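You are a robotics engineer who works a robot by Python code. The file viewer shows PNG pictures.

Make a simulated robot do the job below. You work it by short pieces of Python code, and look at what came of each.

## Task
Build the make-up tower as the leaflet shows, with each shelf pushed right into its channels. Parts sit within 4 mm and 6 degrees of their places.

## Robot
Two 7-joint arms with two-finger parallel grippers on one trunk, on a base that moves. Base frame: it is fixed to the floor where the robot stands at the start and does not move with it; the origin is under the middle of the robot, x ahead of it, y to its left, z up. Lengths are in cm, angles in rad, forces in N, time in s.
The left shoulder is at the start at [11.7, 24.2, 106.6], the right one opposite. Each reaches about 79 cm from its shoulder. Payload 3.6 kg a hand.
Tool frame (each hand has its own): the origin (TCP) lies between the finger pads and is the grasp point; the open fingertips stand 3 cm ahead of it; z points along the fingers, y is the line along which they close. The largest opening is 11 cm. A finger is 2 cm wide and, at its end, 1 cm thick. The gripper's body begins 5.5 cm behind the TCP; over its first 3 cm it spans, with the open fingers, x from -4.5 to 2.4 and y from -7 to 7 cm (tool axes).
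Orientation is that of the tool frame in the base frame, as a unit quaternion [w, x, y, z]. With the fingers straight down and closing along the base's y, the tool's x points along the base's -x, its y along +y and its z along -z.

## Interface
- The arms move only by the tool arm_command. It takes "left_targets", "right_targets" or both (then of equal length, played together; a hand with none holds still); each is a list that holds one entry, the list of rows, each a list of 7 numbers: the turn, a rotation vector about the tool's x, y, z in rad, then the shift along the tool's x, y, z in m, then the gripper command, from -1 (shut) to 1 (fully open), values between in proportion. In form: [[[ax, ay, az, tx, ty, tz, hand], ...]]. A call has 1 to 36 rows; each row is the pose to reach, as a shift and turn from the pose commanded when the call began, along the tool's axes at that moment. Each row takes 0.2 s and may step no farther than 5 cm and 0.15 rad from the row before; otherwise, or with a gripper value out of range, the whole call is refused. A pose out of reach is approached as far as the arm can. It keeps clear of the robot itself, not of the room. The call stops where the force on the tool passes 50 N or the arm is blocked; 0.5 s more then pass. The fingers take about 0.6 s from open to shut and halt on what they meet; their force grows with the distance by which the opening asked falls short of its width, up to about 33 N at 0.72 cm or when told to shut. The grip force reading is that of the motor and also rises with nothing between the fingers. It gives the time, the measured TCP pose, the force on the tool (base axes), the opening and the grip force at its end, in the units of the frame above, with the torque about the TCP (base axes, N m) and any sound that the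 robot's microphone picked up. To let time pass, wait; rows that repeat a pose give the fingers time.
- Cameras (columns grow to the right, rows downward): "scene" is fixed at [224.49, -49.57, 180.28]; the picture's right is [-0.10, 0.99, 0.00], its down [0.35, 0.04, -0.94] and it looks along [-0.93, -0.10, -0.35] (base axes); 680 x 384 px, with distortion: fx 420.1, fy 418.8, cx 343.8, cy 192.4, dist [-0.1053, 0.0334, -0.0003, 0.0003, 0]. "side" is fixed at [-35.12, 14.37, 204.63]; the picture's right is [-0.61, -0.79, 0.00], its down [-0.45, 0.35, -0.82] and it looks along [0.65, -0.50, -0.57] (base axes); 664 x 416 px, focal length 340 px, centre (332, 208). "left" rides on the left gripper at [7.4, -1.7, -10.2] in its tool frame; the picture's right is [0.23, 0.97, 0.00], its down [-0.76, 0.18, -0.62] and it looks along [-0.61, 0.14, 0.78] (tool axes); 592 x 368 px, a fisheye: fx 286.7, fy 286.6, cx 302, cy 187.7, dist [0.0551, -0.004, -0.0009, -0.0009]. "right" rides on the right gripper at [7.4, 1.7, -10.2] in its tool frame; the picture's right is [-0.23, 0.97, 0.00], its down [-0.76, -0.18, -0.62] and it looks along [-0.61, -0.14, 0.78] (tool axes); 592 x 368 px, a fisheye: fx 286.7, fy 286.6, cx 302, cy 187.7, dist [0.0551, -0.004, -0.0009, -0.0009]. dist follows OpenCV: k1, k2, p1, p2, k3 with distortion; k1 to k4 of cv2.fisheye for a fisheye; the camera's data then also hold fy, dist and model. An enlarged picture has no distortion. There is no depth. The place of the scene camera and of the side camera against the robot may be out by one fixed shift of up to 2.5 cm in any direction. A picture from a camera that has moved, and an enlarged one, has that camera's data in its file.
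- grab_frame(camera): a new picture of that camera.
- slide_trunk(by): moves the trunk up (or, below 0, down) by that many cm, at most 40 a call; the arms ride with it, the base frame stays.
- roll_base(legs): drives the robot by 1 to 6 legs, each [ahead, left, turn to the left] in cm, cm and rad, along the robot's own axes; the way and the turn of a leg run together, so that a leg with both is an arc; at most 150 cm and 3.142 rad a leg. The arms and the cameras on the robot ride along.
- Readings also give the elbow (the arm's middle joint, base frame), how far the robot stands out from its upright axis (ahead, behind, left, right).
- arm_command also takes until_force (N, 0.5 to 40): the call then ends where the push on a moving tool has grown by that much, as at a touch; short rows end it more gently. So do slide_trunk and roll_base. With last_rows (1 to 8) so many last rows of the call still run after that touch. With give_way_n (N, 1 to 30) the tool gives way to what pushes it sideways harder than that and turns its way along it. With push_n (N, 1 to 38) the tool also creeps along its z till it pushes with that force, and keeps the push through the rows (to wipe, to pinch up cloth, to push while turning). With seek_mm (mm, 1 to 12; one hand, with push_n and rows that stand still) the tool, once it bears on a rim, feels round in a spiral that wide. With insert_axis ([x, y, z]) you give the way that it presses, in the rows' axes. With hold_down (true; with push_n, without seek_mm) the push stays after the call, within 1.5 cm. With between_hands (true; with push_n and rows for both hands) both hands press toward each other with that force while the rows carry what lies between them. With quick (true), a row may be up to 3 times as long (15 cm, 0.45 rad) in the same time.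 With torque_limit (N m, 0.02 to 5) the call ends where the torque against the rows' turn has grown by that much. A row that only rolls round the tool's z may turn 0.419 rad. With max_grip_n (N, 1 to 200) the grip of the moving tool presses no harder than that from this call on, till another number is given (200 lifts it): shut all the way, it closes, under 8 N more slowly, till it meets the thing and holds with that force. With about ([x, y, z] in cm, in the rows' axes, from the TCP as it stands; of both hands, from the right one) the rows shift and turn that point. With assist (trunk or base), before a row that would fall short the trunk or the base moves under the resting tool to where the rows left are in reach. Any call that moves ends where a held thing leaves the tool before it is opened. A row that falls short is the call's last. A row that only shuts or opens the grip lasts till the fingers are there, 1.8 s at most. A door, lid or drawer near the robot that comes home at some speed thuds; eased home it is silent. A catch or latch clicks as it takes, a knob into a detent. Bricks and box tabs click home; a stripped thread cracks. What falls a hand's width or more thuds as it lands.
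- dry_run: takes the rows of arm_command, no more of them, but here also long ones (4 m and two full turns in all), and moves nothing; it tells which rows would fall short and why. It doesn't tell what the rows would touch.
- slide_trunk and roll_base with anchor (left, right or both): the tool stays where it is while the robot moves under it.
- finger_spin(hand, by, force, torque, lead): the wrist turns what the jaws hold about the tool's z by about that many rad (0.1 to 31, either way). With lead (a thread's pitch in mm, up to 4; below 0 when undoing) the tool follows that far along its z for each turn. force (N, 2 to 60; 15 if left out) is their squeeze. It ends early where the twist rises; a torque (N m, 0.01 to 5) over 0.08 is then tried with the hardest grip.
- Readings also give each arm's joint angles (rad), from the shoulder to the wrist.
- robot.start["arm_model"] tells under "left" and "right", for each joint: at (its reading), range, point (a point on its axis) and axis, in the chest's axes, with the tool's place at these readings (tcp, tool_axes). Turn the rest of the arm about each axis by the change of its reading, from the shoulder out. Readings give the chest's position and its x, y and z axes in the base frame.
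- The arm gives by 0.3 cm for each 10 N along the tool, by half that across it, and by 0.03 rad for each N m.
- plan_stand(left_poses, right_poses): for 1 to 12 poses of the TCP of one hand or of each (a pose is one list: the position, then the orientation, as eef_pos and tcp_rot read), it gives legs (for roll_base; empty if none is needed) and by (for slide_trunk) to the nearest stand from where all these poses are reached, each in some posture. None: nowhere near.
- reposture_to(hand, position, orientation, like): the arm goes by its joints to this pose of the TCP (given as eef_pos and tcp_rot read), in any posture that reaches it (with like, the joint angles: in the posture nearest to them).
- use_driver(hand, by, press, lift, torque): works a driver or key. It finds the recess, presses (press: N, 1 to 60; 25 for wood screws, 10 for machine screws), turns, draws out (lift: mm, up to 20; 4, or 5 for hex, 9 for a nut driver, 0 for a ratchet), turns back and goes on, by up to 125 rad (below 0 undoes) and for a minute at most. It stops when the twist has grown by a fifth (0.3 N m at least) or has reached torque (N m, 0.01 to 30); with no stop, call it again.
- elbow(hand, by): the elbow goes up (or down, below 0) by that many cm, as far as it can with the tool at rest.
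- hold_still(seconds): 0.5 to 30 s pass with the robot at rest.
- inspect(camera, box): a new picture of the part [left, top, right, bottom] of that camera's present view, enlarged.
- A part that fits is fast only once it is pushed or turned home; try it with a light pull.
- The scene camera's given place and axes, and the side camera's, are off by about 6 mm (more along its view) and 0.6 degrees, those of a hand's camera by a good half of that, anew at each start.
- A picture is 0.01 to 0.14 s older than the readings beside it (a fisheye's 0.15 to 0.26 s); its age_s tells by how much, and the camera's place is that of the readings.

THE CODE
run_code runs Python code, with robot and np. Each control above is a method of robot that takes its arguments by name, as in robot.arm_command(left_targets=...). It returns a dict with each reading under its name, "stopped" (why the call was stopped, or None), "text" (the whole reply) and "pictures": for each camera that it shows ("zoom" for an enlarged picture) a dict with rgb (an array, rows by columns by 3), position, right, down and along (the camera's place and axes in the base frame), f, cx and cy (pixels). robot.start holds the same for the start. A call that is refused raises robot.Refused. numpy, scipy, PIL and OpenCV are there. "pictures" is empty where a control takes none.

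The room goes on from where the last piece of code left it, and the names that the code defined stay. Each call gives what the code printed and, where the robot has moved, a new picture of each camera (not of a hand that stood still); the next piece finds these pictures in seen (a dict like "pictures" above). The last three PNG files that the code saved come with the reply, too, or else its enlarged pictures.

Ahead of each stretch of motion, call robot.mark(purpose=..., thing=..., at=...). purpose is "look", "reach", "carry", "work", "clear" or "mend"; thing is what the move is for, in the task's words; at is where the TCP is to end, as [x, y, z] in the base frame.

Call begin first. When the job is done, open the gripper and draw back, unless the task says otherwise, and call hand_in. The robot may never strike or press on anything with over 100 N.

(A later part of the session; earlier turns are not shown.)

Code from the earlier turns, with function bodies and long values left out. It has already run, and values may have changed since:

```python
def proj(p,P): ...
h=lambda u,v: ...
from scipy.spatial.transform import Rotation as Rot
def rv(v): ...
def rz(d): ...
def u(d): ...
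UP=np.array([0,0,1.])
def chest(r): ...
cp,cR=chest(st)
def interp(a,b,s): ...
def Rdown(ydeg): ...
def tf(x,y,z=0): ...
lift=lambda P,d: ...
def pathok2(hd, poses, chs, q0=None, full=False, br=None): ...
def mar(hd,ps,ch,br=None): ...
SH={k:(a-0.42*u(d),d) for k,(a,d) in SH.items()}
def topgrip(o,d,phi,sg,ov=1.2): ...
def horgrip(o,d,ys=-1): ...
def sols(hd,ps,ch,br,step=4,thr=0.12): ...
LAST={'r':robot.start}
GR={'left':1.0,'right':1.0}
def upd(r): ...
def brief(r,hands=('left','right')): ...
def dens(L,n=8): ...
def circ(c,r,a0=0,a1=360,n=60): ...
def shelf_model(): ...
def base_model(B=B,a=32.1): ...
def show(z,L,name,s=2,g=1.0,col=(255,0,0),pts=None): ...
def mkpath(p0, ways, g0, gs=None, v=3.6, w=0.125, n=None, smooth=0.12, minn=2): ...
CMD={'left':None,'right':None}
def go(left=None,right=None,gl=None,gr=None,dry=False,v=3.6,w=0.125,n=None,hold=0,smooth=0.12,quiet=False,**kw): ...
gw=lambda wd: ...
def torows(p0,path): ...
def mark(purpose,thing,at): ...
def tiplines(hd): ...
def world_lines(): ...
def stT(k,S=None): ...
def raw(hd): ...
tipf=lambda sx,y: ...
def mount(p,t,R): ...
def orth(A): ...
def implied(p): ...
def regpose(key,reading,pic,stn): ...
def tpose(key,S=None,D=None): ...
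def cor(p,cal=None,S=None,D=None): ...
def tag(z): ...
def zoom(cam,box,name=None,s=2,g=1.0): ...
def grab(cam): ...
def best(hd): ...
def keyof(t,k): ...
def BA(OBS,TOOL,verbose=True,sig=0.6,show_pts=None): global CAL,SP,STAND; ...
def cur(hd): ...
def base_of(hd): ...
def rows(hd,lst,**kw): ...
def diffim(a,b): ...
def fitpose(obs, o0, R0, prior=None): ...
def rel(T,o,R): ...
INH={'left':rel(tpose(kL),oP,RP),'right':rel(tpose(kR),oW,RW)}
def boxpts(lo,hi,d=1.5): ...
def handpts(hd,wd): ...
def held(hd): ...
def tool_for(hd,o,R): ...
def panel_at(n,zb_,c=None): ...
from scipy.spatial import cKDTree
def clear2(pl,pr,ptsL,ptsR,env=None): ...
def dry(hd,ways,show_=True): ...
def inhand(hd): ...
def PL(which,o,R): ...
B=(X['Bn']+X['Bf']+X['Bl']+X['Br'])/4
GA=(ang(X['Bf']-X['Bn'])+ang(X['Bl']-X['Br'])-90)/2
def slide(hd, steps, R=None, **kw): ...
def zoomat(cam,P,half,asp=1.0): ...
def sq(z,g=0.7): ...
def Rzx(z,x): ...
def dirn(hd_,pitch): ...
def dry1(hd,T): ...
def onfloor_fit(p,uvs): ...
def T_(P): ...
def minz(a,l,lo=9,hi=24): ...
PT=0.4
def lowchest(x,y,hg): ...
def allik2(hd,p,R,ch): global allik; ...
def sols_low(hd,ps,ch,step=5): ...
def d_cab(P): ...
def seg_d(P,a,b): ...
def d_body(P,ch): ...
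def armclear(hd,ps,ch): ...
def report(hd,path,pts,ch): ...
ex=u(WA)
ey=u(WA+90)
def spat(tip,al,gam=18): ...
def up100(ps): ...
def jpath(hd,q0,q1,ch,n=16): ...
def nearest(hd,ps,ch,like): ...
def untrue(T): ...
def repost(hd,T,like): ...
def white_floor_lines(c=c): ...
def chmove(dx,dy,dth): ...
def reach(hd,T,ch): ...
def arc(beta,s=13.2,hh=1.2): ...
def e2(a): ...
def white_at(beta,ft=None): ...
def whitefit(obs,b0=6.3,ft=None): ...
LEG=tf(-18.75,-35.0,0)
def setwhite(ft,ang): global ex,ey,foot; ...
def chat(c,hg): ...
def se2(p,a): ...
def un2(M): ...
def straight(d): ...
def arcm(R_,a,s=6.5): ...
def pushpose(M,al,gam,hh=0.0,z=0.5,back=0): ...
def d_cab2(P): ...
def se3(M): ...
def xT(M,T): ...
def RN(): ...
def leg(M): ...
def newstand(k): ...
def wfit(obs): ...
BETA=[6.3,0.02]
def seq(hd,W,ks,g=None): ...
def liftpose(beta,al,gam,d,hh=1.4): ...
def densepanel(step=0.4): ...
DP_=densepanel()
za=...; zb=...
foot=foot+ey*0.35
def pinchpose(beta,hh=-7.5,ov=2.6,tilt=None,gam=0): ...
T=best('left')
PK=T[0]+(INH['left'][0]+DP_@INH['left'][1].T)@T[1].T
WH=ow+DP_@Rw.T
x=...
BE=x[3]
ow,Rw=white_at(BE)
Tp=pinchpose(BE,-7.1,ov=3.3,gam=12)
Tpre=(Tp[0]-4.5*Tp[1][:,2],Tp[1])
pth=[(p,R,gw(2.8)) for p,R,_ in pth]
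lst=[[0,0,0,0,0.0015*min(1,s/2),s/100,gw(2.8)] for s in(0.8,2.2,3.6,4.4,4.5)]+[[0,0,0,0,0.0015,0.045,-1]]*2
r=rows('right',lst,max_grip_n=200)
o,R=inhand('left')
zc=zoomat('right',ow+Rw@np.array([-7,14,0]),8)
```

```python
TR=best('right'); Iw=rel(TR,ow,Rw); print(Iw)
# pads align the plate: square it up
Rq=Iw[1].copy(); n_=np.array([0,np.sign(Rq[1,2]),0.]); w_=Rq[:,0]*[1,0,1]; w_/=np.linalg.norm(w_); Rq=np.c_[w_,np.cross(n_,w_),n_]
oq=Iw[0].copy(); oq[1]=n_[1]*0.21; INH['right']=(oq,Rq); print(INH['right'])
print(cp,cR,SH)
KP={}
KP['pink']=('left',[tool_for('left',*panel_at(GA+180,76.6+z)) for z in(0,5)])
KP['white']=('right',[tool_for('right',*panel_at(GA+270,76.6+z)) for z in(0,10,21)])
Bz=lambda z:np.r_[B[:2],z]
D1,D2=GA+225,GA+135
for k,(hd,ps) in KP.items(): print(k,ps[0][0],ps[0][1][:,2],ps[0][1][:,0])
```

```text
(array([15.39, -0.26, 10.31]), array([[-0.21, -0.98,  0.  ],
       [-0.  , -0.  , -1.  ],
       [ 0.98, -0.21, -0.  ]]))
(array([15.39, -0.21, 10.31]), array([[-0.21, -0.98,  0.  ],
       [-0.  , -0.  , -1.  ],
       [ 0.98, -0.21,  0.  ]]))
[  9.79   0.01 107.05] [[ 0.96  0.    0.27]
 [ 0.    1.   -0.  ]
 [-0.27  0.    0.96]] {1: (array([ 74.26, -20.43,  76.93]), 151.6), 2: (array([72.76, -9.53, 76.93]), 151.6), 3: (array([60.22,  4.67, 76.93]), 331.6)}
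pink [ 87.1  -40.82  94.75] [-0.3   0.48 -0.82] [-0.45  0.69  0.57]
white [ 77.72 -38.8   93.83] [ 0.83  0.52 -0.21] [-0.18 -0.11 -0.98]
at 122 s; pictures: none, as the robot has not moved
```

```python
cp0=cp-np.array([-.06,.12,0])
def chup(c,hg,dz=0): return np.r_[c[:2],0]+rz(hg)@(cp0+UP*dz), rz(hg)@cR
def bodyd(P,ch,c):
    top=ch[0]-3*ch[1][:,2]; bot=ch[0]-32*ch[1][:,2]
    return np.minimum(seg_d(P,top,bot)-17,np.hypot(np.maximum(np.linalg.norm((P-c)[...,:2],axis=-1)-25,0),np.maximum(P[...,2]-55,0)))
ZS=[76.6+h_+0.35+0.36+0.02 for h_ in(5.77,9.26,12.76)]; print(ZS)
HLs=handpts('left',2)[::5]; HRs=handpts('right',2)[::5]
def jobs(sg):
    J={}
    J['pink']=('left',KP['pink'][1]); J['white']=('right',KP['white'][1])
    J['low']=('right',[horgrip(Bz(ZS[0])+u(D1)*d,D1,sg) for d in(0,6)])
    return J
def score(hd,ps,ch,c):
    m=min(mar(hd,p,ch) for p in ps); b=min(bodyd(p[0]+(HLs if hd=='left' else HRs)@p[1].T,ch,c).min() for p in ps); rr=max(reach(hd,p,ch)[0] for p in ps)
    return m,b,rr
out=[]
for hg in(-10,5,20,35,50):
  for cx in(-64,-58,-52):
    for cy in(-40,-30,-20,-10,0,10,20):
        c=tf(cx,cy); ch=chup(c,hg)
        rs=[max(reach(hd,p,ch)[0] for p in ps) for hd,ps in jobs(-1).values()]
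        if max(rs)>58: continue
        sc=[score(hd,ps,ch,c) for hd,ps in jobs(-1).values()]
        extra=[reach('left',topgrip(SH[i][0],SH[i][1],0,1),ch)[0] for i in(1,2,3)]+[reach('left',(np.array([62,7.7,80.5]),Rdown(90)),ch)[0],reach('left',topgrip(Bz(ZS[2]),D1,0,1),ch)[0]]
        if min(s[0] for s in sc)>0.15 and min(s[1] for s in sc)>2: print(hg,cx,cy,[(s[0],round(s[1]),round(s[2])) for s in sc],np.round(extra))
```

```text
[83.09999999999998, 86.58999999999999, 90.08999999999999]
-10 -58 0 [(0.3, 31, 54), (0.31, 9, 41), (0.56, 24, 50)] [28. 34. 39. 43. 41.]
-10 -52 0 [(0.39, 25, 49), (0.31, 3, 37), (0.61, 19, 45)] [23. 29. 35. 39. 36.]
-10 -52 10 [(0.27, 26, 57), (0.21, 5, 32), (0.65, 23, 45)] [22. 24. 29. 31. 43.]
5 -58 -10 [(0.36, 30, 55), (0.27, 10, 42), (0.61, 20, 45)] [34. 40. 46. 50. 42.]
5 -52 -10 [(0.42, 24, 50), (0.22, 4, 38), (0.5, 15, 41)] [29. 36. 42. 46. 37.]
5 -52 0 [(0.22, 24, 56), (0.16, 2, 31), (0.49, 19, 39)] [27. 31. 36. 38. 43.]
20 -58 -20 [(0.29, 30, 57), (0.25, 12, 44), (0.57, 17, 43)] [42. 49. 55. 58. 46.]
20 -52 -20 [(0.42, 24, 52), (0.17, 6, 41), (0.4, 12, 39)] [37. 44. 51. 54. 40.]
35 -52 -30 [(0.28, 26, 56), (0.18, 11, 45), (0.39, 11, 39)] [47. 55. 61. 65. 45.]
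at 122 s; pictures: none, as the robot has not moved
```

```python
SF=se2(tf(-57,-11),5); cF=un2(SF)[0]; chF=chup(cF,5); Rn=RN(); cE=un2(Rn)[0]; hE=un2(Rn)[1]; chE=chest(LAST['r']); chE2=chup(cE,hE)
rel_=lambda T:xT(np.linalg.inv(Rn),T); wor=lambda T:xT(Rn,T); relF=lambda T:xT(np.linalg.inv(SF),T)
TL=best('left'); TR=best('right'); print(rel_(TL),rel_(TR),rel_((LEG,np.eye(3)))[0])
PKi=relF(KP['pink'][1][0]); WHi=relF(KP['white'][1][2]); print(PKi,WHi)
HPL=np.vstack([handpts('left',.5),held('left')]); HPR=np.vstack([handpts('right',.5),held('right')])
tl,tr=rel_(TL),rel_(TR)
Rr1=Rzx(-UP*np.cos(.21)+u(18)*np.sin(.21),u(18))
A_R=[wor((tr[0]+[-0.3,2.2,5],tr[1])),wor((np.array([39,-16,30.]),interp(tr,(tr[0],Rr1),.6)[1])),wor((np.array([41,-14,50.]),Rr1))]
Rl1=Rzx(dirn(-70,-80),u(25))
A_L=[wor((tl[0]+[-1,4.5,4],tl[1])),wor((np.array([41,17,38.]),interp(tl,(tl[0],Rl1),.45)[1])),wor((np.array([43,20,56.]),Rl1))]
def check(pl_,pr_,ch,c,ptsL=None,ptsR=None,step=2):
    ptsL=HPL if ptsL is None else ptsL; ptsR=HPR if ptsR is None else ptsR
    for i,((p,R,_),(p2,R2,_)) in enumerate(zip(pl_,pr_)):
        if i%step and i!=len(pl_)-1: continue
        A=p+ptsL@R.T; Bq=p2+ptsR@R2.T
        print(i,'L cab %.1f body %.1f zmin %.0f | R cab %.1f body %.1f zmin %.0f | L-R %.1f'%(d_cab(A).min(),bodyd(A,ch,c).min(),A[:,2].min(),d_cab(Bq).min(),bodyd(Bq,ch,c).min(),Bq[:,2].min(),cKDTree(A).query(Bq)[0].min()))
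pl_=mkpath(TL,A_L,-1,None,3.6,0.11,18); pr_=mkpath(TR,A_R,-1,None,3.6,0.11,18); check(pl_,pr_,chE,cE)
go(left=A_L,right=A_R,n=18,dry=True);
```

```text
(array([39.72, -1.53, 22.92]), array([[ 0.96,  0.16,  0.21],
       [ 0.26, -0.48, -0.84],
       [-0.04,  0.86, -0.5 ]])) (array([ 36.6 , -23.33,  13.43]), array([[ 0.91,  0.3 ,  0.29],
       [ 0.37, -0.91, -0.2 ],
       [ 0.2 ,  0.29, -0.93]])) [ 47.17 -24.44   0.  ]
(array([56.75, 16.23, 94.75]), array([[-0.38,  0.89, -0.26],
       [ 0.73,  0.46,  0.51],
       [ 0.57,  0.01, -0.82]])) (array([ 47.58,  19.05, 114.83]), array([[-0.19, -0.45,  0.87],
       [-0.1 ,  0.89,  0.44],
       [-0.98,  0.  , -0.21]]))
0 L cab 4.7 body 8.7 zmin 12 | R cab 0.2 body 5.9 zmin 0 | L-R 0.7
2 L cab 8.0 body 8.9 zmin 14 | R cab 1.8 body 5.1 zmin 4 | L-R 2.5
4 L cab 12.9 body 8.0 zmin 16 | R cab 4.0 body 5.3 zmin 8 | L-R 6.2
6 L cab 18.3 body 7.7 zmin 17 | R cab 5.6 body 6.3 zmin 13 | L-R 10.3
8 L cab 24.0 body 8.2 zmin 19 | R cab 5.7 body 7.3 zmin 17 | L-R 14.7
10 L cab 28.6 body 9.0 zmin 21 | R cab 5.8 body 8.1 zmin 22 | L-R 18.8
12 L cab 32.3 body 9.8 zmin 25 | R cab 5.8 body 9.7 zmin 27 | L-R 21.8
14 L cab 36.0 body 10.7 zmin 29 | R cab 5.9 body 9.1 zmin 32 | L-R 23.6
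16 L cab 38.4 body 11.5 zmin 33 | R cab 6.0 body 7.8 zmin 35 | L-R 23.5
17 L cab 38.4 body 11.6 zmin 33 | R cab 6.0 body 7.6 zmin 36 | L-R 23.5
18 rows: every row is in reach
at 122 s; pictures: scene, side
```

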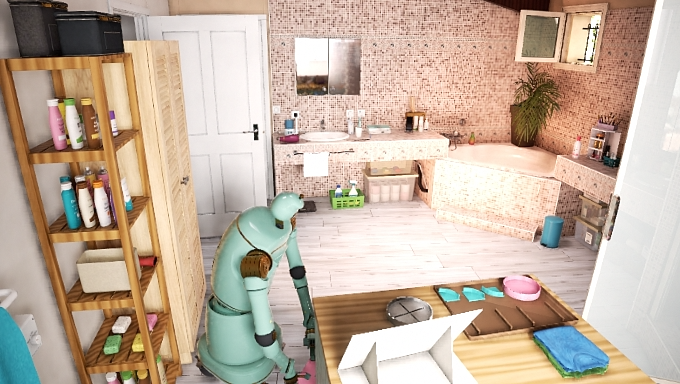

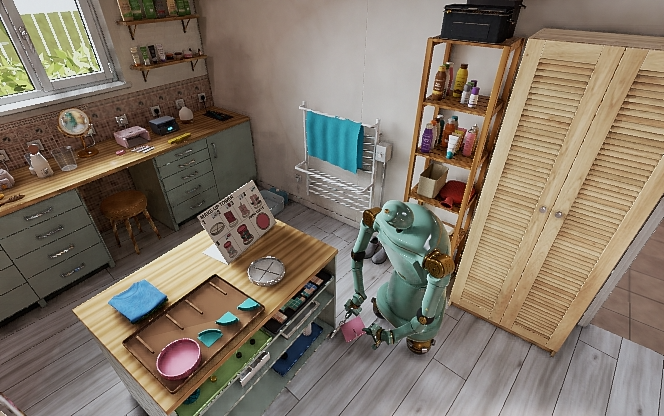

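```python
ws=zoom('side',[230,240,380,400])
Lc=[dens([tf(-18.7,-35.8,0),tf(-18.7,-35.8,76),tf(-18.7,40,76)])]+[dens([tf(-18.7,-35.8,z),tf(-18.7,20,z)]) for z in(6,38)]
show(ws,Lc,'a.png',g=0.7)
wb=zoom('left',[300,0,592,250]); show(wb,Lc,'b.png',g=0.7)
```

```text
at 122 s; pictures: a.png, b.png
```

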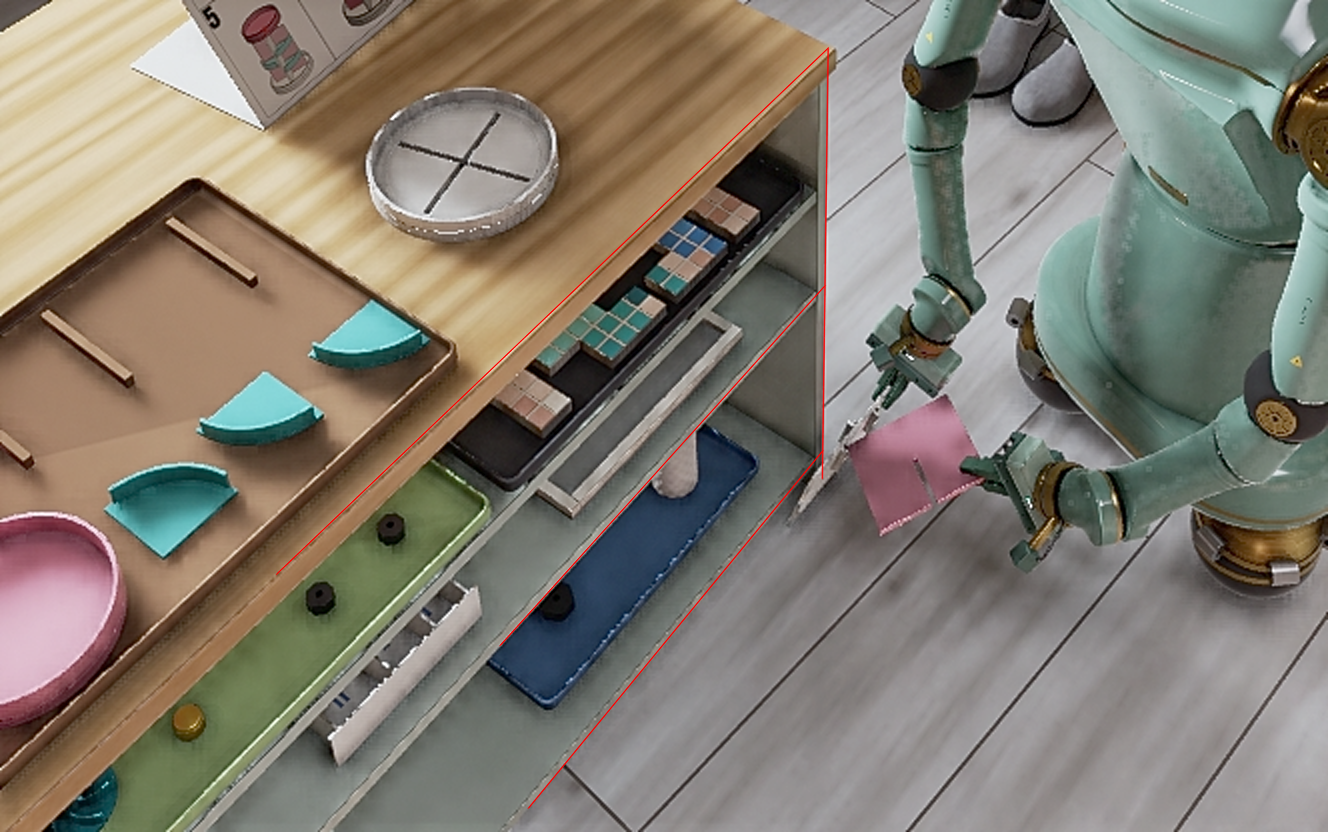

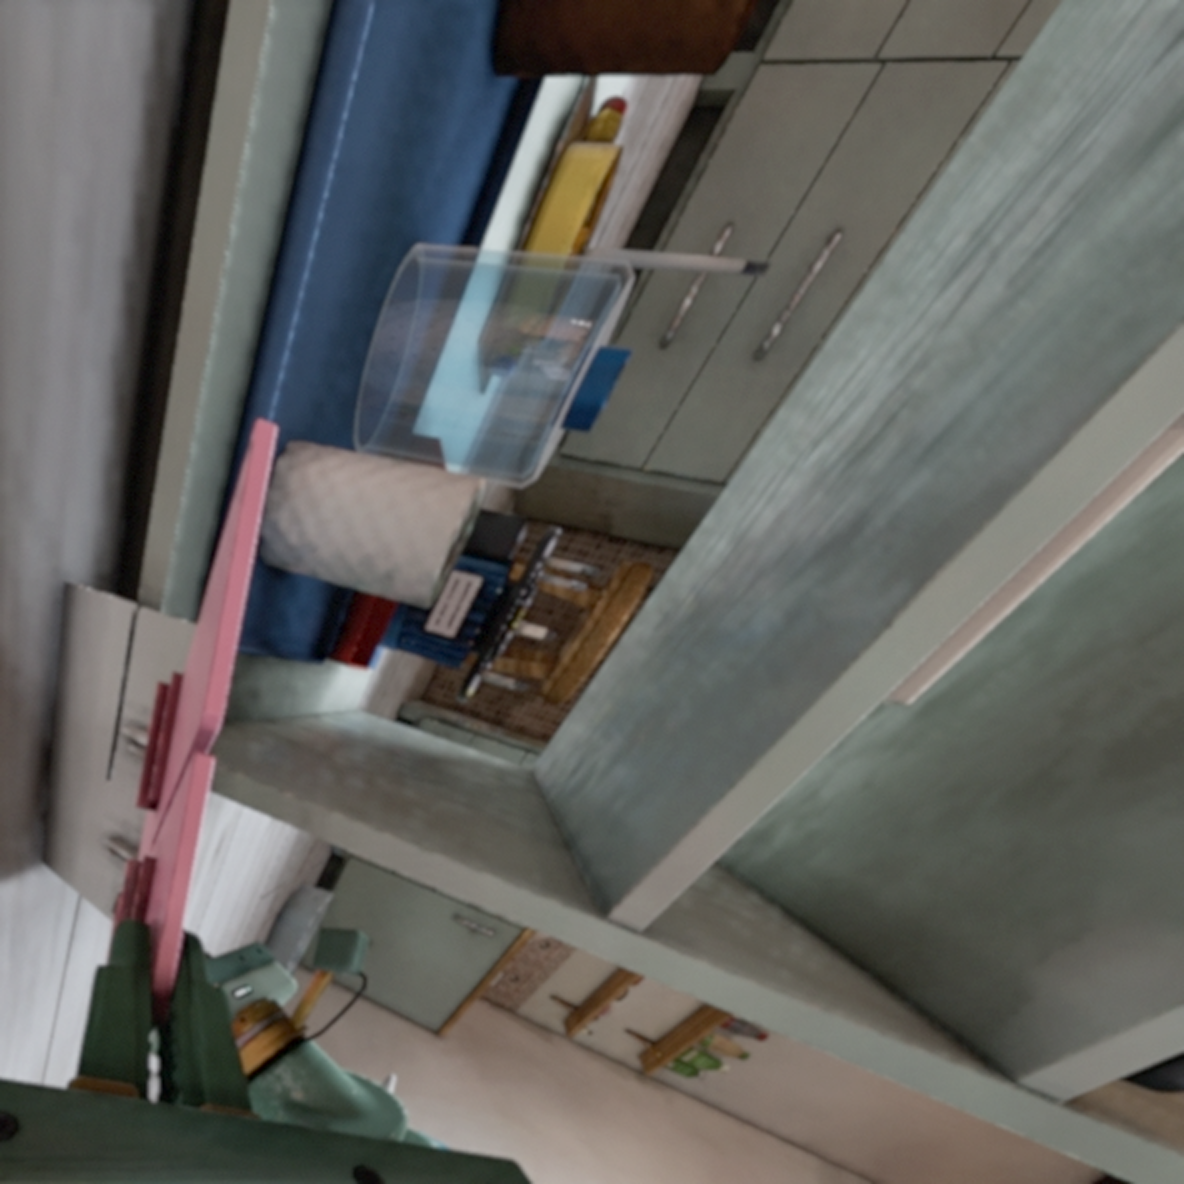

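```python
mark('mend','white panel',A_R[-1][0])
r=go(left=A_L,right=A_R,n=18)
print(r['chest position'],r['trunk travel left (down, up)'] if 'trunk travel left (down, up)' in r else '')
o,R=inhand('right'); zb=zoomat('left',o+R@np.array([0,9.5,0]),16) if proj(cor(grab('left')),o+R@np.array([0,9.5,0]))[0,0]<600 else grab('left'); show(zb,PL('white',o,R),'a.png',g=0.8)
o2,R2=inhand('left'); ws=zoomat('side',(o+o2)/2,32); show(ws,PL('white',o,R)+PL('pink',o2,R2),'b.png',g=0.8)
```

```text
left err [-0.04 -0.09  0.06] rot deg [ 0.15 -0.33 -0.02]
right err [0.09 0.2  0.08] rot deg [-0.38 -0.12  0.1 ]
t 126.1 stopped: None
left [30.91, -76.45, 56.13] F [-0.5, 0.6, -1.6] T [-0.04, 0.0, 0.02] w 0.48 g 32.8 q [2.11, 1.035, -2.169, 2.487, 1.349, -1.234, -0.803] el [0.89, -79.46, 86.13]
right [64.79, -79.65, 50.11] F [0.1, 0.4, -1.3] T [-0.12, -0.01, 0.01] w 0.44 g 32.8 q [0.784, 0.689, -1.066, 2.414, 1.134, -2.154, -1.447] el [92.2, -93.69, 62.98]
  > left joints allow a turn about the tool's z of: [2.269, -3.84]
  > right joints allow a turn about the tool's z of: [3.316, -1.745]
[49.83, -101.21, 88.7] [-0.2, 76.1]
at 126 s; pictures: scene, right, left, side, a.png, b.png
```

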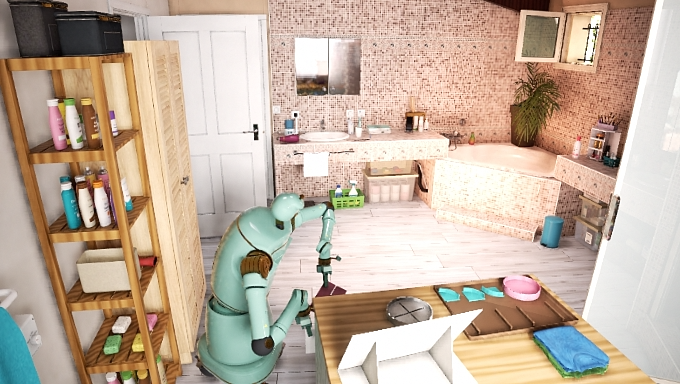

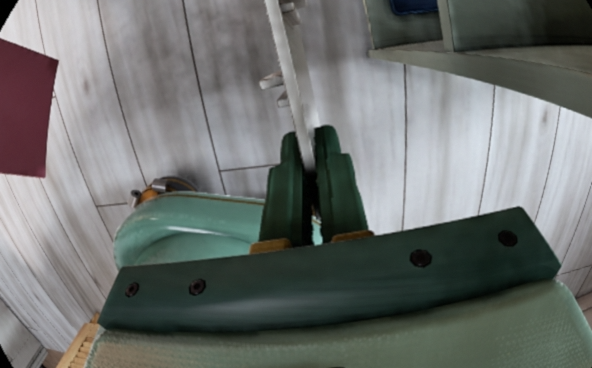

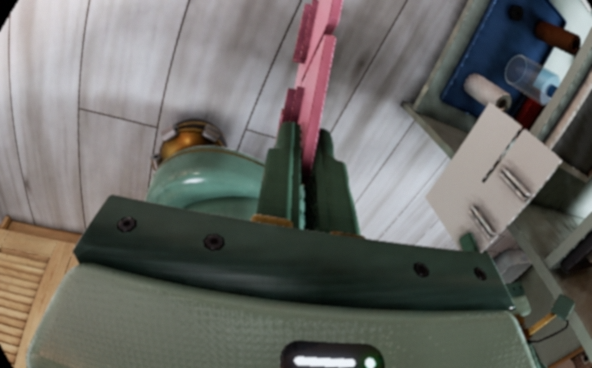

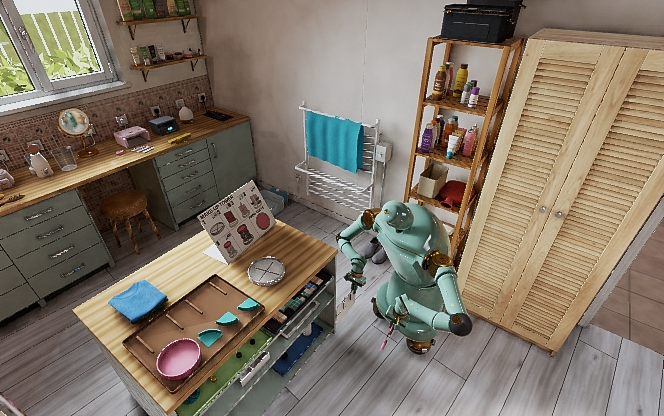

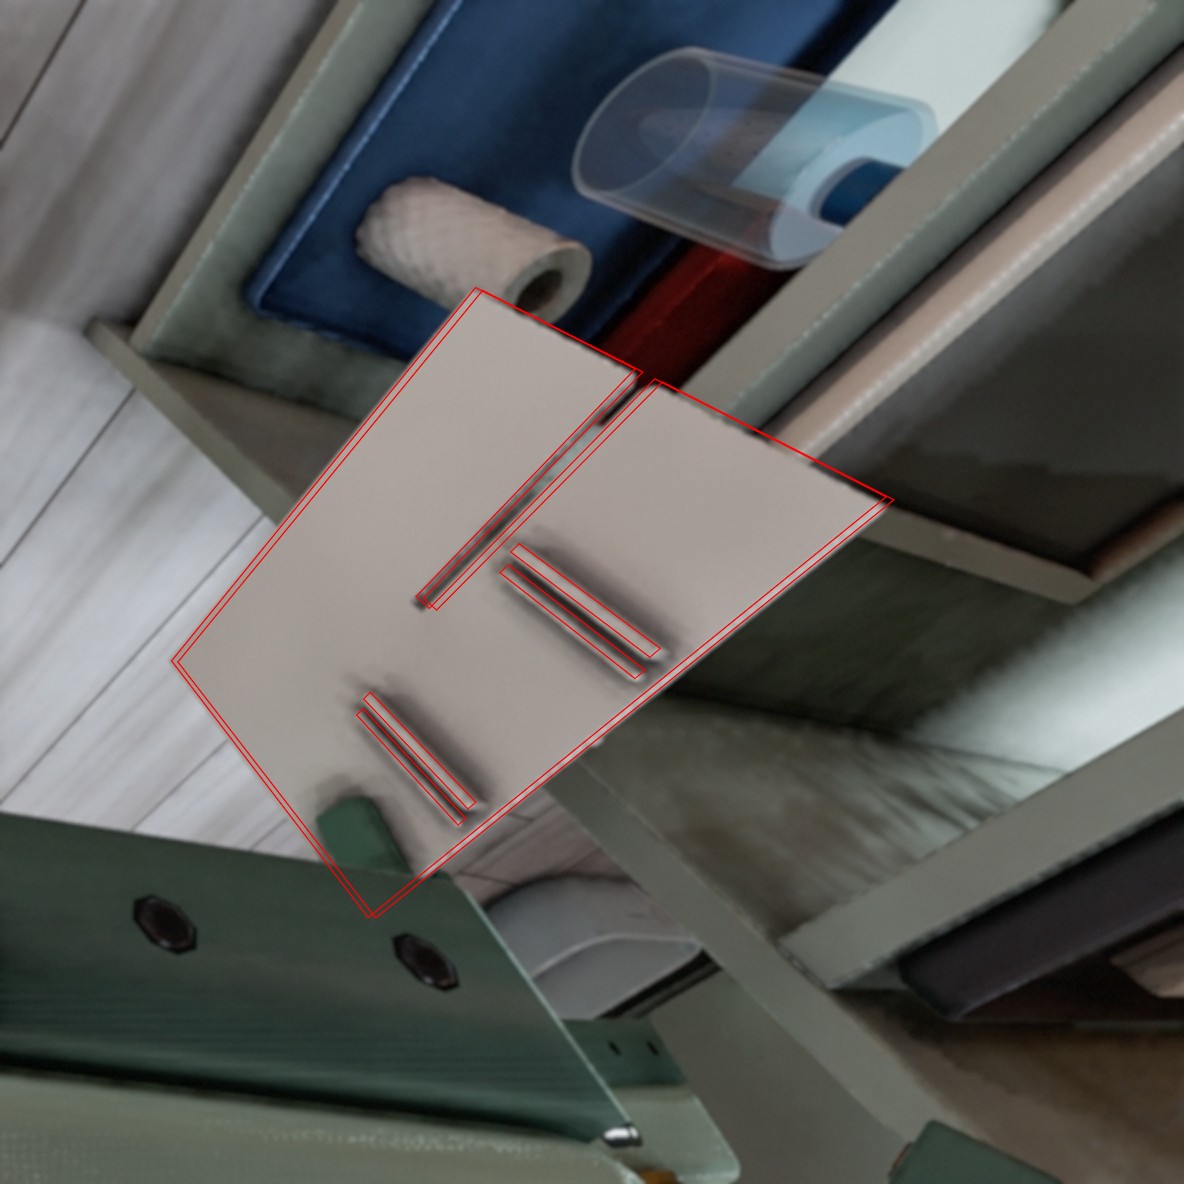

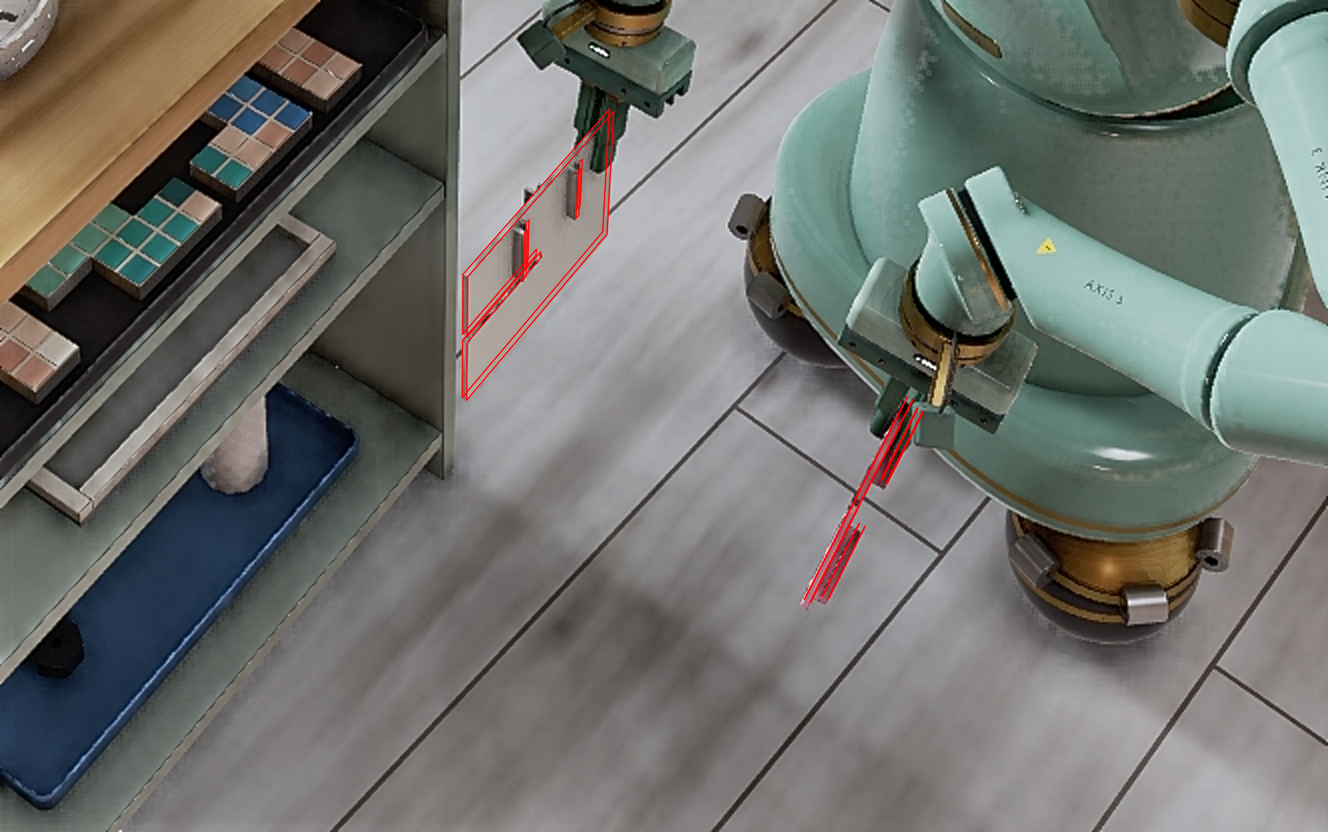

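```python
ZWl=zb
mark('mend','white panel',best('right')[0]+UP*18.4)
r=upd(robot.slide_trunk(by=18.4)); brief(r); print(r['chest position'],r['chest axes'],r['stands out'])
for hd in CMD: CMD[hd]=None
chE2=chest(LAST['r']); TL=best('left'); TR=best('right'); print(rel_(TL),rel_(TR))
```

```text
t 128.9 stopped: None
left [30.76, -76.21, 74.33] F [0.1, 0.4, -1.6] T [0.0, 0.05, -0.01] w 0.48 g 33.2 q [1.606, 0.983, -1.789, 2.183, 1.581, -1.346, -1.072] el [1.92, -87.63, 101.43]
right [64.86, -79.68, 68.34] F [0.2, 0.1, -1.5] T [-0.09, -0.03, -0.01] w 0.44 g 33.0 q [0.956, 0.73, -1.311, 2.169, 1.232, -1.82, -1.543] el [93.2, -93.79, 87.68]
[49.43, -110.12, 107.15] [[0.0387, 0.9621, -0.27], [-0.9992, 0.0401, -0.0001], [0.0107, 0.2698, 0.9629]] [50.7, 31.2, 55.2, 49.7]
(array([43.02, 20.04, 74.39]), array([[ 0.91,  0.41,  0.06],
       [ 0.42, -0.89, -0.16],
       [-0.01,  0.17, -0.98]])) (array([ 41.27, -14.05,  68.31]), array([[ 0.93,  0.31,  0.2 ],
       [ 0.3 , -0.95,  0.07],
       [ 0.21, -0.  , -0.98]]))
at 129 s; pictures: scene, right, left, side
```

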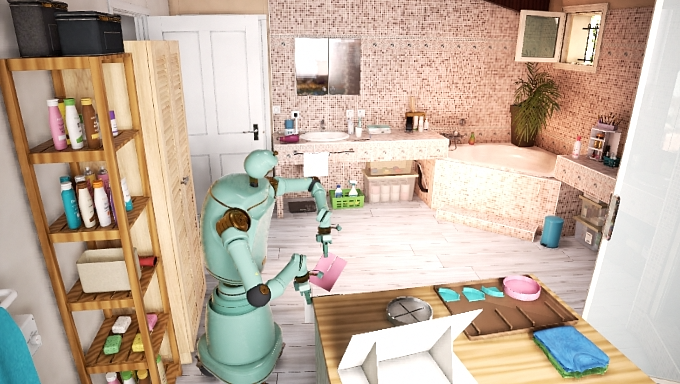

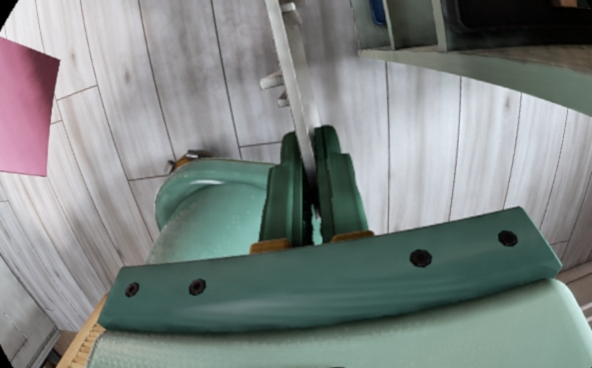

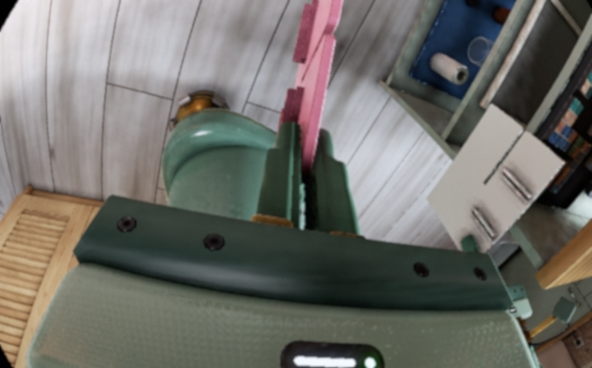

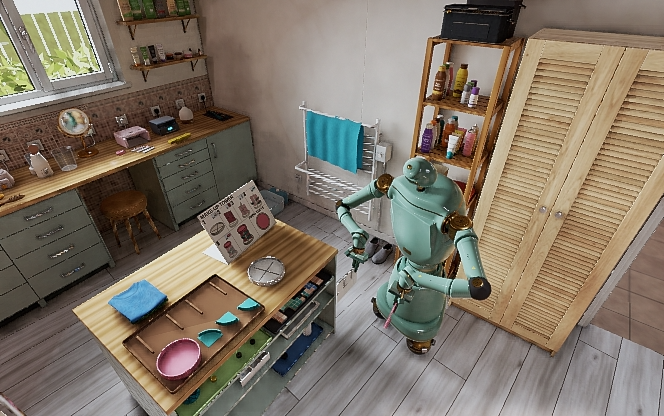

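```python
tl,tr=rel_(TL),rel_(TR)
rvv=Rot.from_matrix(tr[1].T@WHi[1]).as_rotvec(); ang=np.linalg.norm(rvv); ax=rvv/ang
if ax[2]<0: ax=-ax; ang=2*np.pi-ang
print(ax,np.degrees(ang))
Rs_=lambda f:tr[1]@rv(ax*ang*f)
B_R=[wor((np.array(p,float),Rs_(f))) for p,f in[((43,-12,82),0.12),((46,-13,95),0.36),((48,-16,103),0.66),((50,-19,107),1.0)]]
B_L=[wor((np.array([48,23,90.]),interp(tl,PKi,.4)[1])),wor((np.array([55,19,105.]),PKi[1]))]
pl_=mkpath(TL,B_L,-1,None,3.6,0.11,32); pr_=mkpath(TR,B_R,-1,None,3.6,0.11,32); check(pl_,pr_,chE2,cE,step=3)
qL=LAST['r']['left_joint angles']; qR=LAST['r']['right_joint angles']
print(pathok2('left',[up100(TL)]+[up100(T) for T in B_L]+[up100(wor(PKi))],up100(chE2),q0=qL,full=True))
print(pathok2('right',[up100(TR)]+[up100(T) for T in B_R]+[up100(wor(WHi)),up100(lift(wor(WHi),-21))],up100(chE2),q0=qR,full=True))
go(left=B_L,right=B_R,n=32,dry=True);
```

```text
[ 0.54 -0.05  0.84] 173.54219512905692
0 L cab 38.7 body 12.9 zmin 52 | R cab 5.8 body 12.7 zmin 55 | L-R 23.5
3 L cab 38.9 body 16.1 zmin 55 | R cab 8.2 body 13.1 zmin 63 | L-R 23.1
6 L cab 39.2 body 19.3 zmin 59 | R cab 8.1 body 15.6 zmin 70 | L-R 22.0
9 L cab 39.1 body 19.3 zmin 63 | R cab 8.0 body 17.3 zmin 75 | L-R 21.6
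12 L cab 38.9 body 20.0 zmin 67 | R cab 8.9 body 18.1 zmin 79 | L-R 20.7
15 L cab 38.6 body 21.2 zmin 71 | R cab 9.7 body 18.7 zmin 82 | L-R 18.5
18 L cab 38.3 body 21.7 zmin 74 | R cab 10.8 body 18.4 zmin 84 | L-R 17.2
21 L cab 38.2 body 22.8 zmin 77 | R cab 11.8 body 18.1 zmin 86 | L-R 17.1
24 L cab 38.3 body 24.4 zmin 80 | R cab 12.4 body 17.5 zmin 87 | L-R 18.1
27 L cab 38.8 body 25.9 zmin 84 | R cab 13.1 body 17.4 zmin 88 | L-R 19.1
30 L cab 39.4 body 27.3 zmin 87 | R cab 14.2 body 15.9 zmin 90 | L-R 20.5
31 L cab 39.5 body 27.3 zmin 87 | R cab 14.3 body 15.7 zmin 90 | L-R 20.6
(-2, 2)
(-5, 4)
32 rows: left hand would fall short: row 27, 28, 29, 30, 31, 32 (row 27: joint 5 at its end (1 is at the shoulder); short by 0.4 cm and 0.017 rad; another posture of the arm reaches the last pose; with assist the robot looks for a place from which the rows are in reach)
right hand would fall short: row 27, 28, 29, 30, 31, 32 (row 27: joint 4 at its end (1 is at the shoulder); short by 0.2 cm and 0.052 rad; the last pose is in reach with the trunk moved by 10.0 cm; with assist the robot looks for a place from which the rows are in reach)
at 129 s; pictures: scene, side
```

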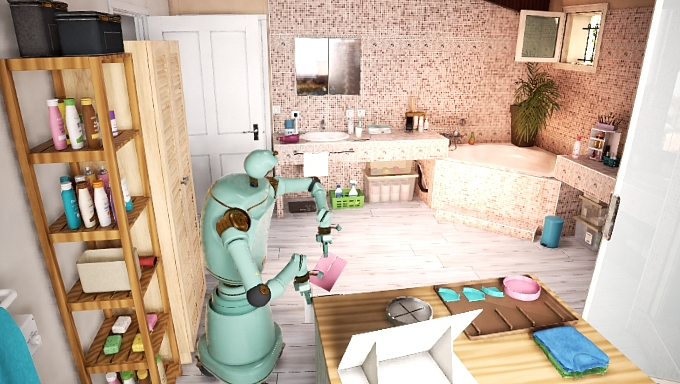

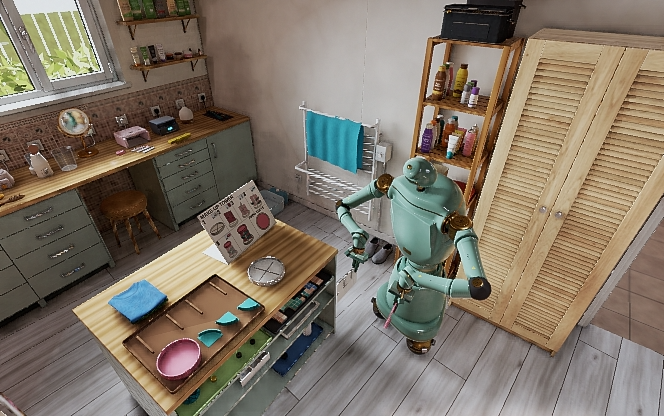

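```python
for nm,hd,T in[('pink carry','left',B_L[-1]),('pink in','left',wor(PKi)),('white top','right',wor(WHi)),('white in','right',lift(wor(WHi),-21))]:
    for br in(-1,1): print(nm,br); sols(hd,T,chE2,br,step=3,thr=0.05)
```

```text
pink carry -1
pink carry 1
    [ 2.41  0.23 -2.07  1.24 -2.32  2.78  1.63] [ 22. -80. 122.] 0.08
    [ 2.51  0.17 -2.27  1.24 -1.95  2.5   1.79] [ 23. -82. 124.] 0.3
    [ 2.6   0.08 -2.45  1.24 -1.67  2.31  1.84] [ 26. -83. 126.] 0.12
pink in -1
pink in 1
    [ 2.08  0.21 -1.85  1.19 -2.61  2.79  1.73] [ 23. -77. 113.] 0.07
    [ 2.18  0.17 -2.04  1.19 -2.2   2.49  1.95] [ 24. -77. 116.] 0.37
    [ 2.28  0.11 -2.23  1.19 -1.9   2.28  2.05] [ 26. -78. 118.] 0.33
    [ 2.36  0.03 -2.42  1.19 -1.64  2.12  2.08] [ 28. -79. 120.] 0.15
white top -1
    [ 2.91 -0.22 -1.92  1.82  1.27 -1.15  2.44] [ 65. -94. 132.] 0.06
    [ 2.76 -0.17 -1.82  1.82  1.27 -1.32  2.37] [ 66. -90. 130.] 0.21
    [ 2.6  -0.14 -1.7   1.82  1.25 -1.48  2.31] [ 67. -86. 127.] 0.26
    [ 2.44 -0.13 -1.59  1.82  1.22 -1.64  2.25] [ 68. -84. 124.] 0.28
    [ 2.28 -0.13 -1.47  1.82  1.19 -1.78  2.18] [ 68. -81. 120.] 0.27
    [ 2.12 -0.16 -1.36  1.82  1.13 -1.91  2.1 ] [ 67. -80. 115.] 0.24
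    [ 1.96 -0.2  -1.25  1.82  1.06 -2.02  2.  ] [ 66. -79. 111.] 0.2
    [ 1.81 -0.26 -1.15  1.82  0.97 -2.1   1.88] [ 64. -79. 107.] 0.15
    [ 1.66 -0.33 -1.06  1.82  0.85 -2.15  1.74] [ 62. -80. 103.] 0.07
white top 1
    [ 2.91 -0.22 -1.92  1.82 -2.5   1.15 -1.33] [ 65. -94. 132.] 0.06
    [ 2.76 -0.17 -1.82  1.82 -2.61  1.32 -1.51] [ 66. -90. 130.] 0.21
    [ 2.6  -0.14 -1.7   1.82 -2.75  1.48 -1.69] [ 67. -86. 127.] 0.11
    [ 1.86 -0.24 -1.18  1.82  2.74  2.08 -2.63] [ 65. -79. 108.] 0.12
    [ 1.71 -0.3  -1.09  1.82  2.56  2.14 -2.83] [ 63. -80. 104.] 0.1
white in -1
    [ 2.2  -0.35 -2.07  1.86  0.91 -1.74  2.76] [ 62. -82. 115.] 0.06
    [ 2.05 -0.27 -1.98  1.86  0.84 -1.81  2.63] [ 64. -80. 111.] 0.13
    [ 1.89 -0.22 -1.88  1.86  0.76 -1.87  2.49] [ 65. -79. 107.] 0.18
    [ 1.73 -0.18 -1.78  1.86  0.66 -1.89  2.33] [ 67. -79. 103.] 0.23
    [ 1.57 -0.15 -1.67  1.86  0.54 -1.89  2.15] [ 67. -80.  98.] 0.25
    [ 1.41 -0.14 -1.57  1.86  0.41 -1.86  1.97] [ 67. -81.  94.] 0.26
    [ 1.24 -0.15 -1.46  1.86  0.28 -1.81  1.77] [ 67. -84.  90.] 0.25
    [ 1.08 -0.18 -1.35  1.86  0.14 -1.73  1.57] [ 66. -87.  86.] 0.11
white in 1
    [ 1.99 -0.25 -1.95  1.86  2.8   1.83 -1.71] [ 64. -79. 110.] 0.06
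    [ 1.84 -0.2  -1.85  1.86  2.67  1.88 -1.9 ] [ 66. -79. 106.] 0.19
    [ 1.68 -0.17 -1.75  1.86  2.55  1.9  -2.09] [ 67. -79. 101.] 0.24
    [ 1.51 -0.15 -1.64  1.86  2.44  1.88 -2.25] [ 67. -80.  97.] 0.26
    [ 1.35 -0.14 -1.53  1.86  2.34  1.85 -2.41] [ 67. -82.  92.] 0.26
    [ 1.19 -0.16 -1.42  1.86  2.27  1.78 -2.55] [ 67. -85.  88.] 0.22
    [ 1.03 -0.19 -1.31  1.86  2.21  1.7  -2.67] [ 66. -88.  85.] 0.06
at 129 s; pictures: none, as the robot has not moved
```

```python
def chup2(c,hg,dz):
    pit=max(0,15.6-0.8*dz); x=9.85-0.5*min(dz,19.5)
    return np.r_[c[:2],0]+rz(hg)@np.array([x,-.1,107.05+dz]), rz(hg)@rv([0,np.radians(pit),0])
for dz in(0,12,24):
  best_=[]
  for hg in(-20,-5,10,25,40,55,70):
    for cx in(-58,-52,-47):
      for cy in(-50,-40,-30,-20,-10,0,10):
        c=tf(cx,cy); ch=chup2(c,hg,dz)
        m=min(mar('left',T,ch,-1) for T in(KP['pink'][1][0],lift(KP['pink'][1][0],9)))
        if m>0.05: best_.append((m,hg,cx,cy,min(mar('right',T,ch,-1) for T in KP['white'][1]),round(min(bodyd(T[0]+HRs@T[1].T,ch,c).min() for T in KP['white'][1]),1)))
  print(dz,sorted(best_,reverse=True)[:14])
```

```text
0 [(0.78, -20, -58, -50, -5, np.float64(36.8)), (0.59, -20, -52, -50, -5, np.float64(33.6)), (0.58, -5, -58, -50, -5, np.float64(34.6)), (0.55, -20, -58, -40, -5, np.float64(28.8)), (0.54, -5, -52, -50, -5, np.float64(31.6)), (0.44, -5, -47, -50, -5, np.float64(29.7)), (0.42, -20, -47, -50, -5, np.float64(31.2)), (0.41, 40, -52, -50, -5, np.float64(25.6)), (0.41, 25, -58, -50, -5, np.float64(30.4)), (0.41, -20, -52, -40, -5, np.float64(25.2)), (0.41, -20, -58, -30, -5, np.float64(21.5)), (0.36, -5, -58, -40, -5, np.float64(26.4)), (0.34, -20, -52, -30, -5, np.float64(17.3)), (0.33, 10, -58, -50, -5, np.float64(32.3))]
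12 [(0.79, -20, -58, -50, -5, np.float64(36.8)), (0.69, -20, -52, -50, -5, np.float64(33.2)), (0.64, 25, -52, -50, -5, np.float64(30.8)), (0.64, -5, -52, -50, -5, np.float64(32.4)), (0.61, -5, -47, -50, -5, np.float64(29.9)), (0.6, 10, -58, -50, -5, np.float64(35.0)), (0.59, 25, -47, -50, -5, np.float64(28.2)), (0.59, -5, -58, -50, -5, np.float64(35.9)), (0.59, -20, -58, -40, -5, np.float64(29.3)), (0.56, -20, -52, -40, -5, np.float64(25.3)), (0.55, 40, -47, -50, -5, np.float64(27.5)), (0.53, 25, -52, -40, -5, np.float64(22.8)), (0.53, 10, -58, -40, -5, np.float64(27.7)), (0.52, 10, -52, -50, -5, np.float64(31.5))]
24 [(0.86, -20, -58, -50, -5, np.float64(37.0)), (0.81, -5, -58, -50, -5, np.float64(37.0)), (0.78, 10, -52, -50, -5, np.float64(33.1)), (0.77, -5, -52, -50, -5, np.float64(33.2)), (0.73, 25, -47, -50, -5, np.float64(30.3)), (0.73, -5, -47, -50, -5, np.float64(30.4)), (0.73, -5, -58, -40, -5, np.float64(30.0)), (0.71, 10, -47, -50, -5, np.float64(30.3)), (0.71, 10, -52, -40, -5, np.float64(25.5)), (0.71, -20, -52, -50, -5, np.float64(33.2)), (0.71, -20, -58, -40, -5, np.float64(30.0)), (0.67, -5, -52, -40, -5, np.float64(25.6)), (0.67, -20, -52, -40, -5, np.float64(25.6)), (0.66, 10, -47, -40, -5, np.float64(22.2))]
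at 129 s; pictures: none, as the robot has not moved
```

```python
chrel=rel_(chE2)
for hg,cx,cy in[(40,-52,-50),(40,-52,-45),(30,-54,-48),(25,-54,-45),(25,-56,-48),(15,-55,-45),(10,-55,-40),(10,-55,-45),(0,-56,-42)]:
    SP_=se2(tf(cx,cy),hg); Ti=xT(np.linalg.inv(SP_),KP['pink'][1][0]); Tc=lift(Ti,9)
    mid=(tl[0]*.5+Tc[0]*.5+[0,0,2],interp(tl,Tc,.45)[1])
    print(hg,cx,cy,Ti[0].round(1),round(reach('left',Tc,chrel)[0],1),pathok2('left',[up100(T) for T in(tl,mid,Tc,Ti)],up100(chrel),q0=qL),mar('left',Tc,chrel,-1),mar('left',Ti,chrel,-1),'|',dry1('left',wor(Tc))[:90])
```

```text
40 -52 -50 [66.8 18.5 94.7] 57.3 0.35 0.4 0.54 | every row is in reach
40 -52 -45 [64.8 13.9 94.7] 57.0 0.3 0.3 0.46 | every row is in reach
30 -54 -48 [64.  27.4 94.7] 54.6 0.32 0.32 0.53 | every row is in reach
25 -54 -45 [60.9 29.9 94.7] 52.2 0.24 0.24 0.46 | every row is in reach
25 -56 -48 [63.4 32.6 94.7] 54.4 0.33 0.33 0.54 | every row is in reach
15 -55 -45 [55.8 40.1 94.7] 49.1 0.25 0.25 0.44 | every row is in reach
10 -55 -40 [52.7 39.8 94.7] 47.0 0.15 0.15 0.37 | every row is in reach
10 -55 -45 [52.1 44.8 94.7] 47.3 0.21 0.23 0.43 | every row is in reach
0 -56 -42 [45.4 50.6 94.7] 44.7 0.08 0.31 0.46 | every row is in reach
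at 129 s; pictures: scene, side
```

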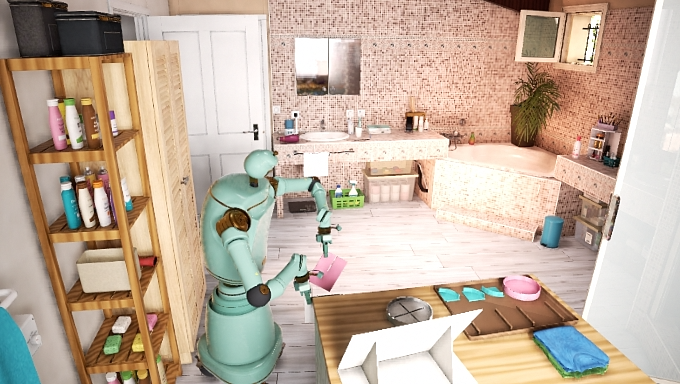

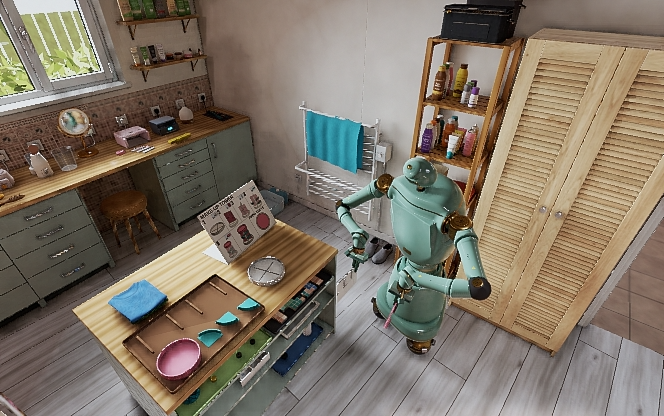

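```python
SPk=se2(tf(-52,-46),38); PKi=xT(np.linalg.inv(SPk),KP['pink'][1][0]); Tc=lift(PKi,9); print(PKi[0])
B_R=[wor((np.array(p,float),Rs_(f))) for p,f in[((44,-12,82),0.12),((48,-13,95),0.36),((53,-15,102),0.66),((57,-17,104),1.0)]]
B_L=[wor((np.array([53,21,90.]),interp(tl,Tc,.45)[1])),wor(Tc)]
pl_=mkpath(TL,B_L,-1,None,3.6,0.11,32); pr_=mkpath(TR,B_R,-1,None,3.6,0.11,32); check(pl_,pr_,chE2,cE,step=3)
print(pathok2('right',[up100(TR)]+[up100(T) for T in B_R]+[up100(wor(WHi)),up100(lift(wor(WHi),-21))],up100(chE2),q0=qR,full=True))
t_=go(left=B_L,right=B_R,n=32,dry=True)['text']
```

```text
[64.61 17.1  94.75]
0 L cab 38.7 body 13.0 zmin 52 | R cab 5.8 body 12.8 zmin 55 | L-R 23.5
3 L cab 38.2 body 16.5 zmin 55 | R cab 8.0 body 13.6 zmin 63 | L-R 22.6
6 L cab 38.0 body 20.4 zmin 59 | R cab 7.7 body 16.7 zmin 70 | L-R 21.8
9 L cab 37.6 body 20.7 zmin 62 | R cab 7.6 body 18.8 zmin 75 | L-R 21.2
12 L cab 37.0 body 21.6 zmin 66 | R cab 8.3 body 20.1 zmin 79 | L-R 19.0
15 L cab 36.3 body 22.9 zmin 69 | R cab 8.9 body 21.5 zmin 81 | L-R 16.6
18 L cab 35.6 body 24.6 zmin 73 | R cab 9.7 body 21.8 zmin 83 | L-R 15.0
21 L cab 34.9 body 26.8 zmin 76 | R cab 10.4 body 21.6 zmin 85 | L-R 14.2
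24 L cab 34.4 body 28.7 zmin 79 | R cab 10.5 body 21.5 zmin 85 | L-R 14.6
27 L cab 34.3 body 30.9 zmin 82 | R cab 10.6 body 21.0 zmin 86 | L-R 16.1
30 L cab 34.4 body 33.0 zmin 85 | R cab 11.2 body 18.9 zmin 87 | L-R 17.9
31 L cab 34.4 body 33.2 zmin 86 | R cab 11.3 body 18.7 zmin 87 | L-R 18.0
   0 [ 1.21  0.75 -1.6   2.16  1.22 -1.63 -1.48] [ 94. -90. 192.]
   1 [ 1.65  0.83 -1.59  2.26  1.68 -1.49 -1.27] [ 95. -87. 202.]
   2 [ 1.88  1.04 -1.5   2.2   2.03 -1.13 -1.12] [100. -92. 208.]
   3 [ 1.92  1.2  -1.53  2.21  1.78 -0.62 -0.5 ] [102. -96. 208.]
   4 [ 2.57  1.01 -2.35  2.35  0.29 -0.79  2.07] [100. -95. 217.]
   5 [ 2.33 -0.13 -1.51  1.82  1.2  -1.73  2.2 ] [ 68. -82. 221.]
   6 [ 1.99 -0.25 -1.95  1.86  0.82 -1.83  2.59] [ 64. -79. 210.]
0.12
32 rows: every row is in reach
at 129 s; pictures: scene, side
```

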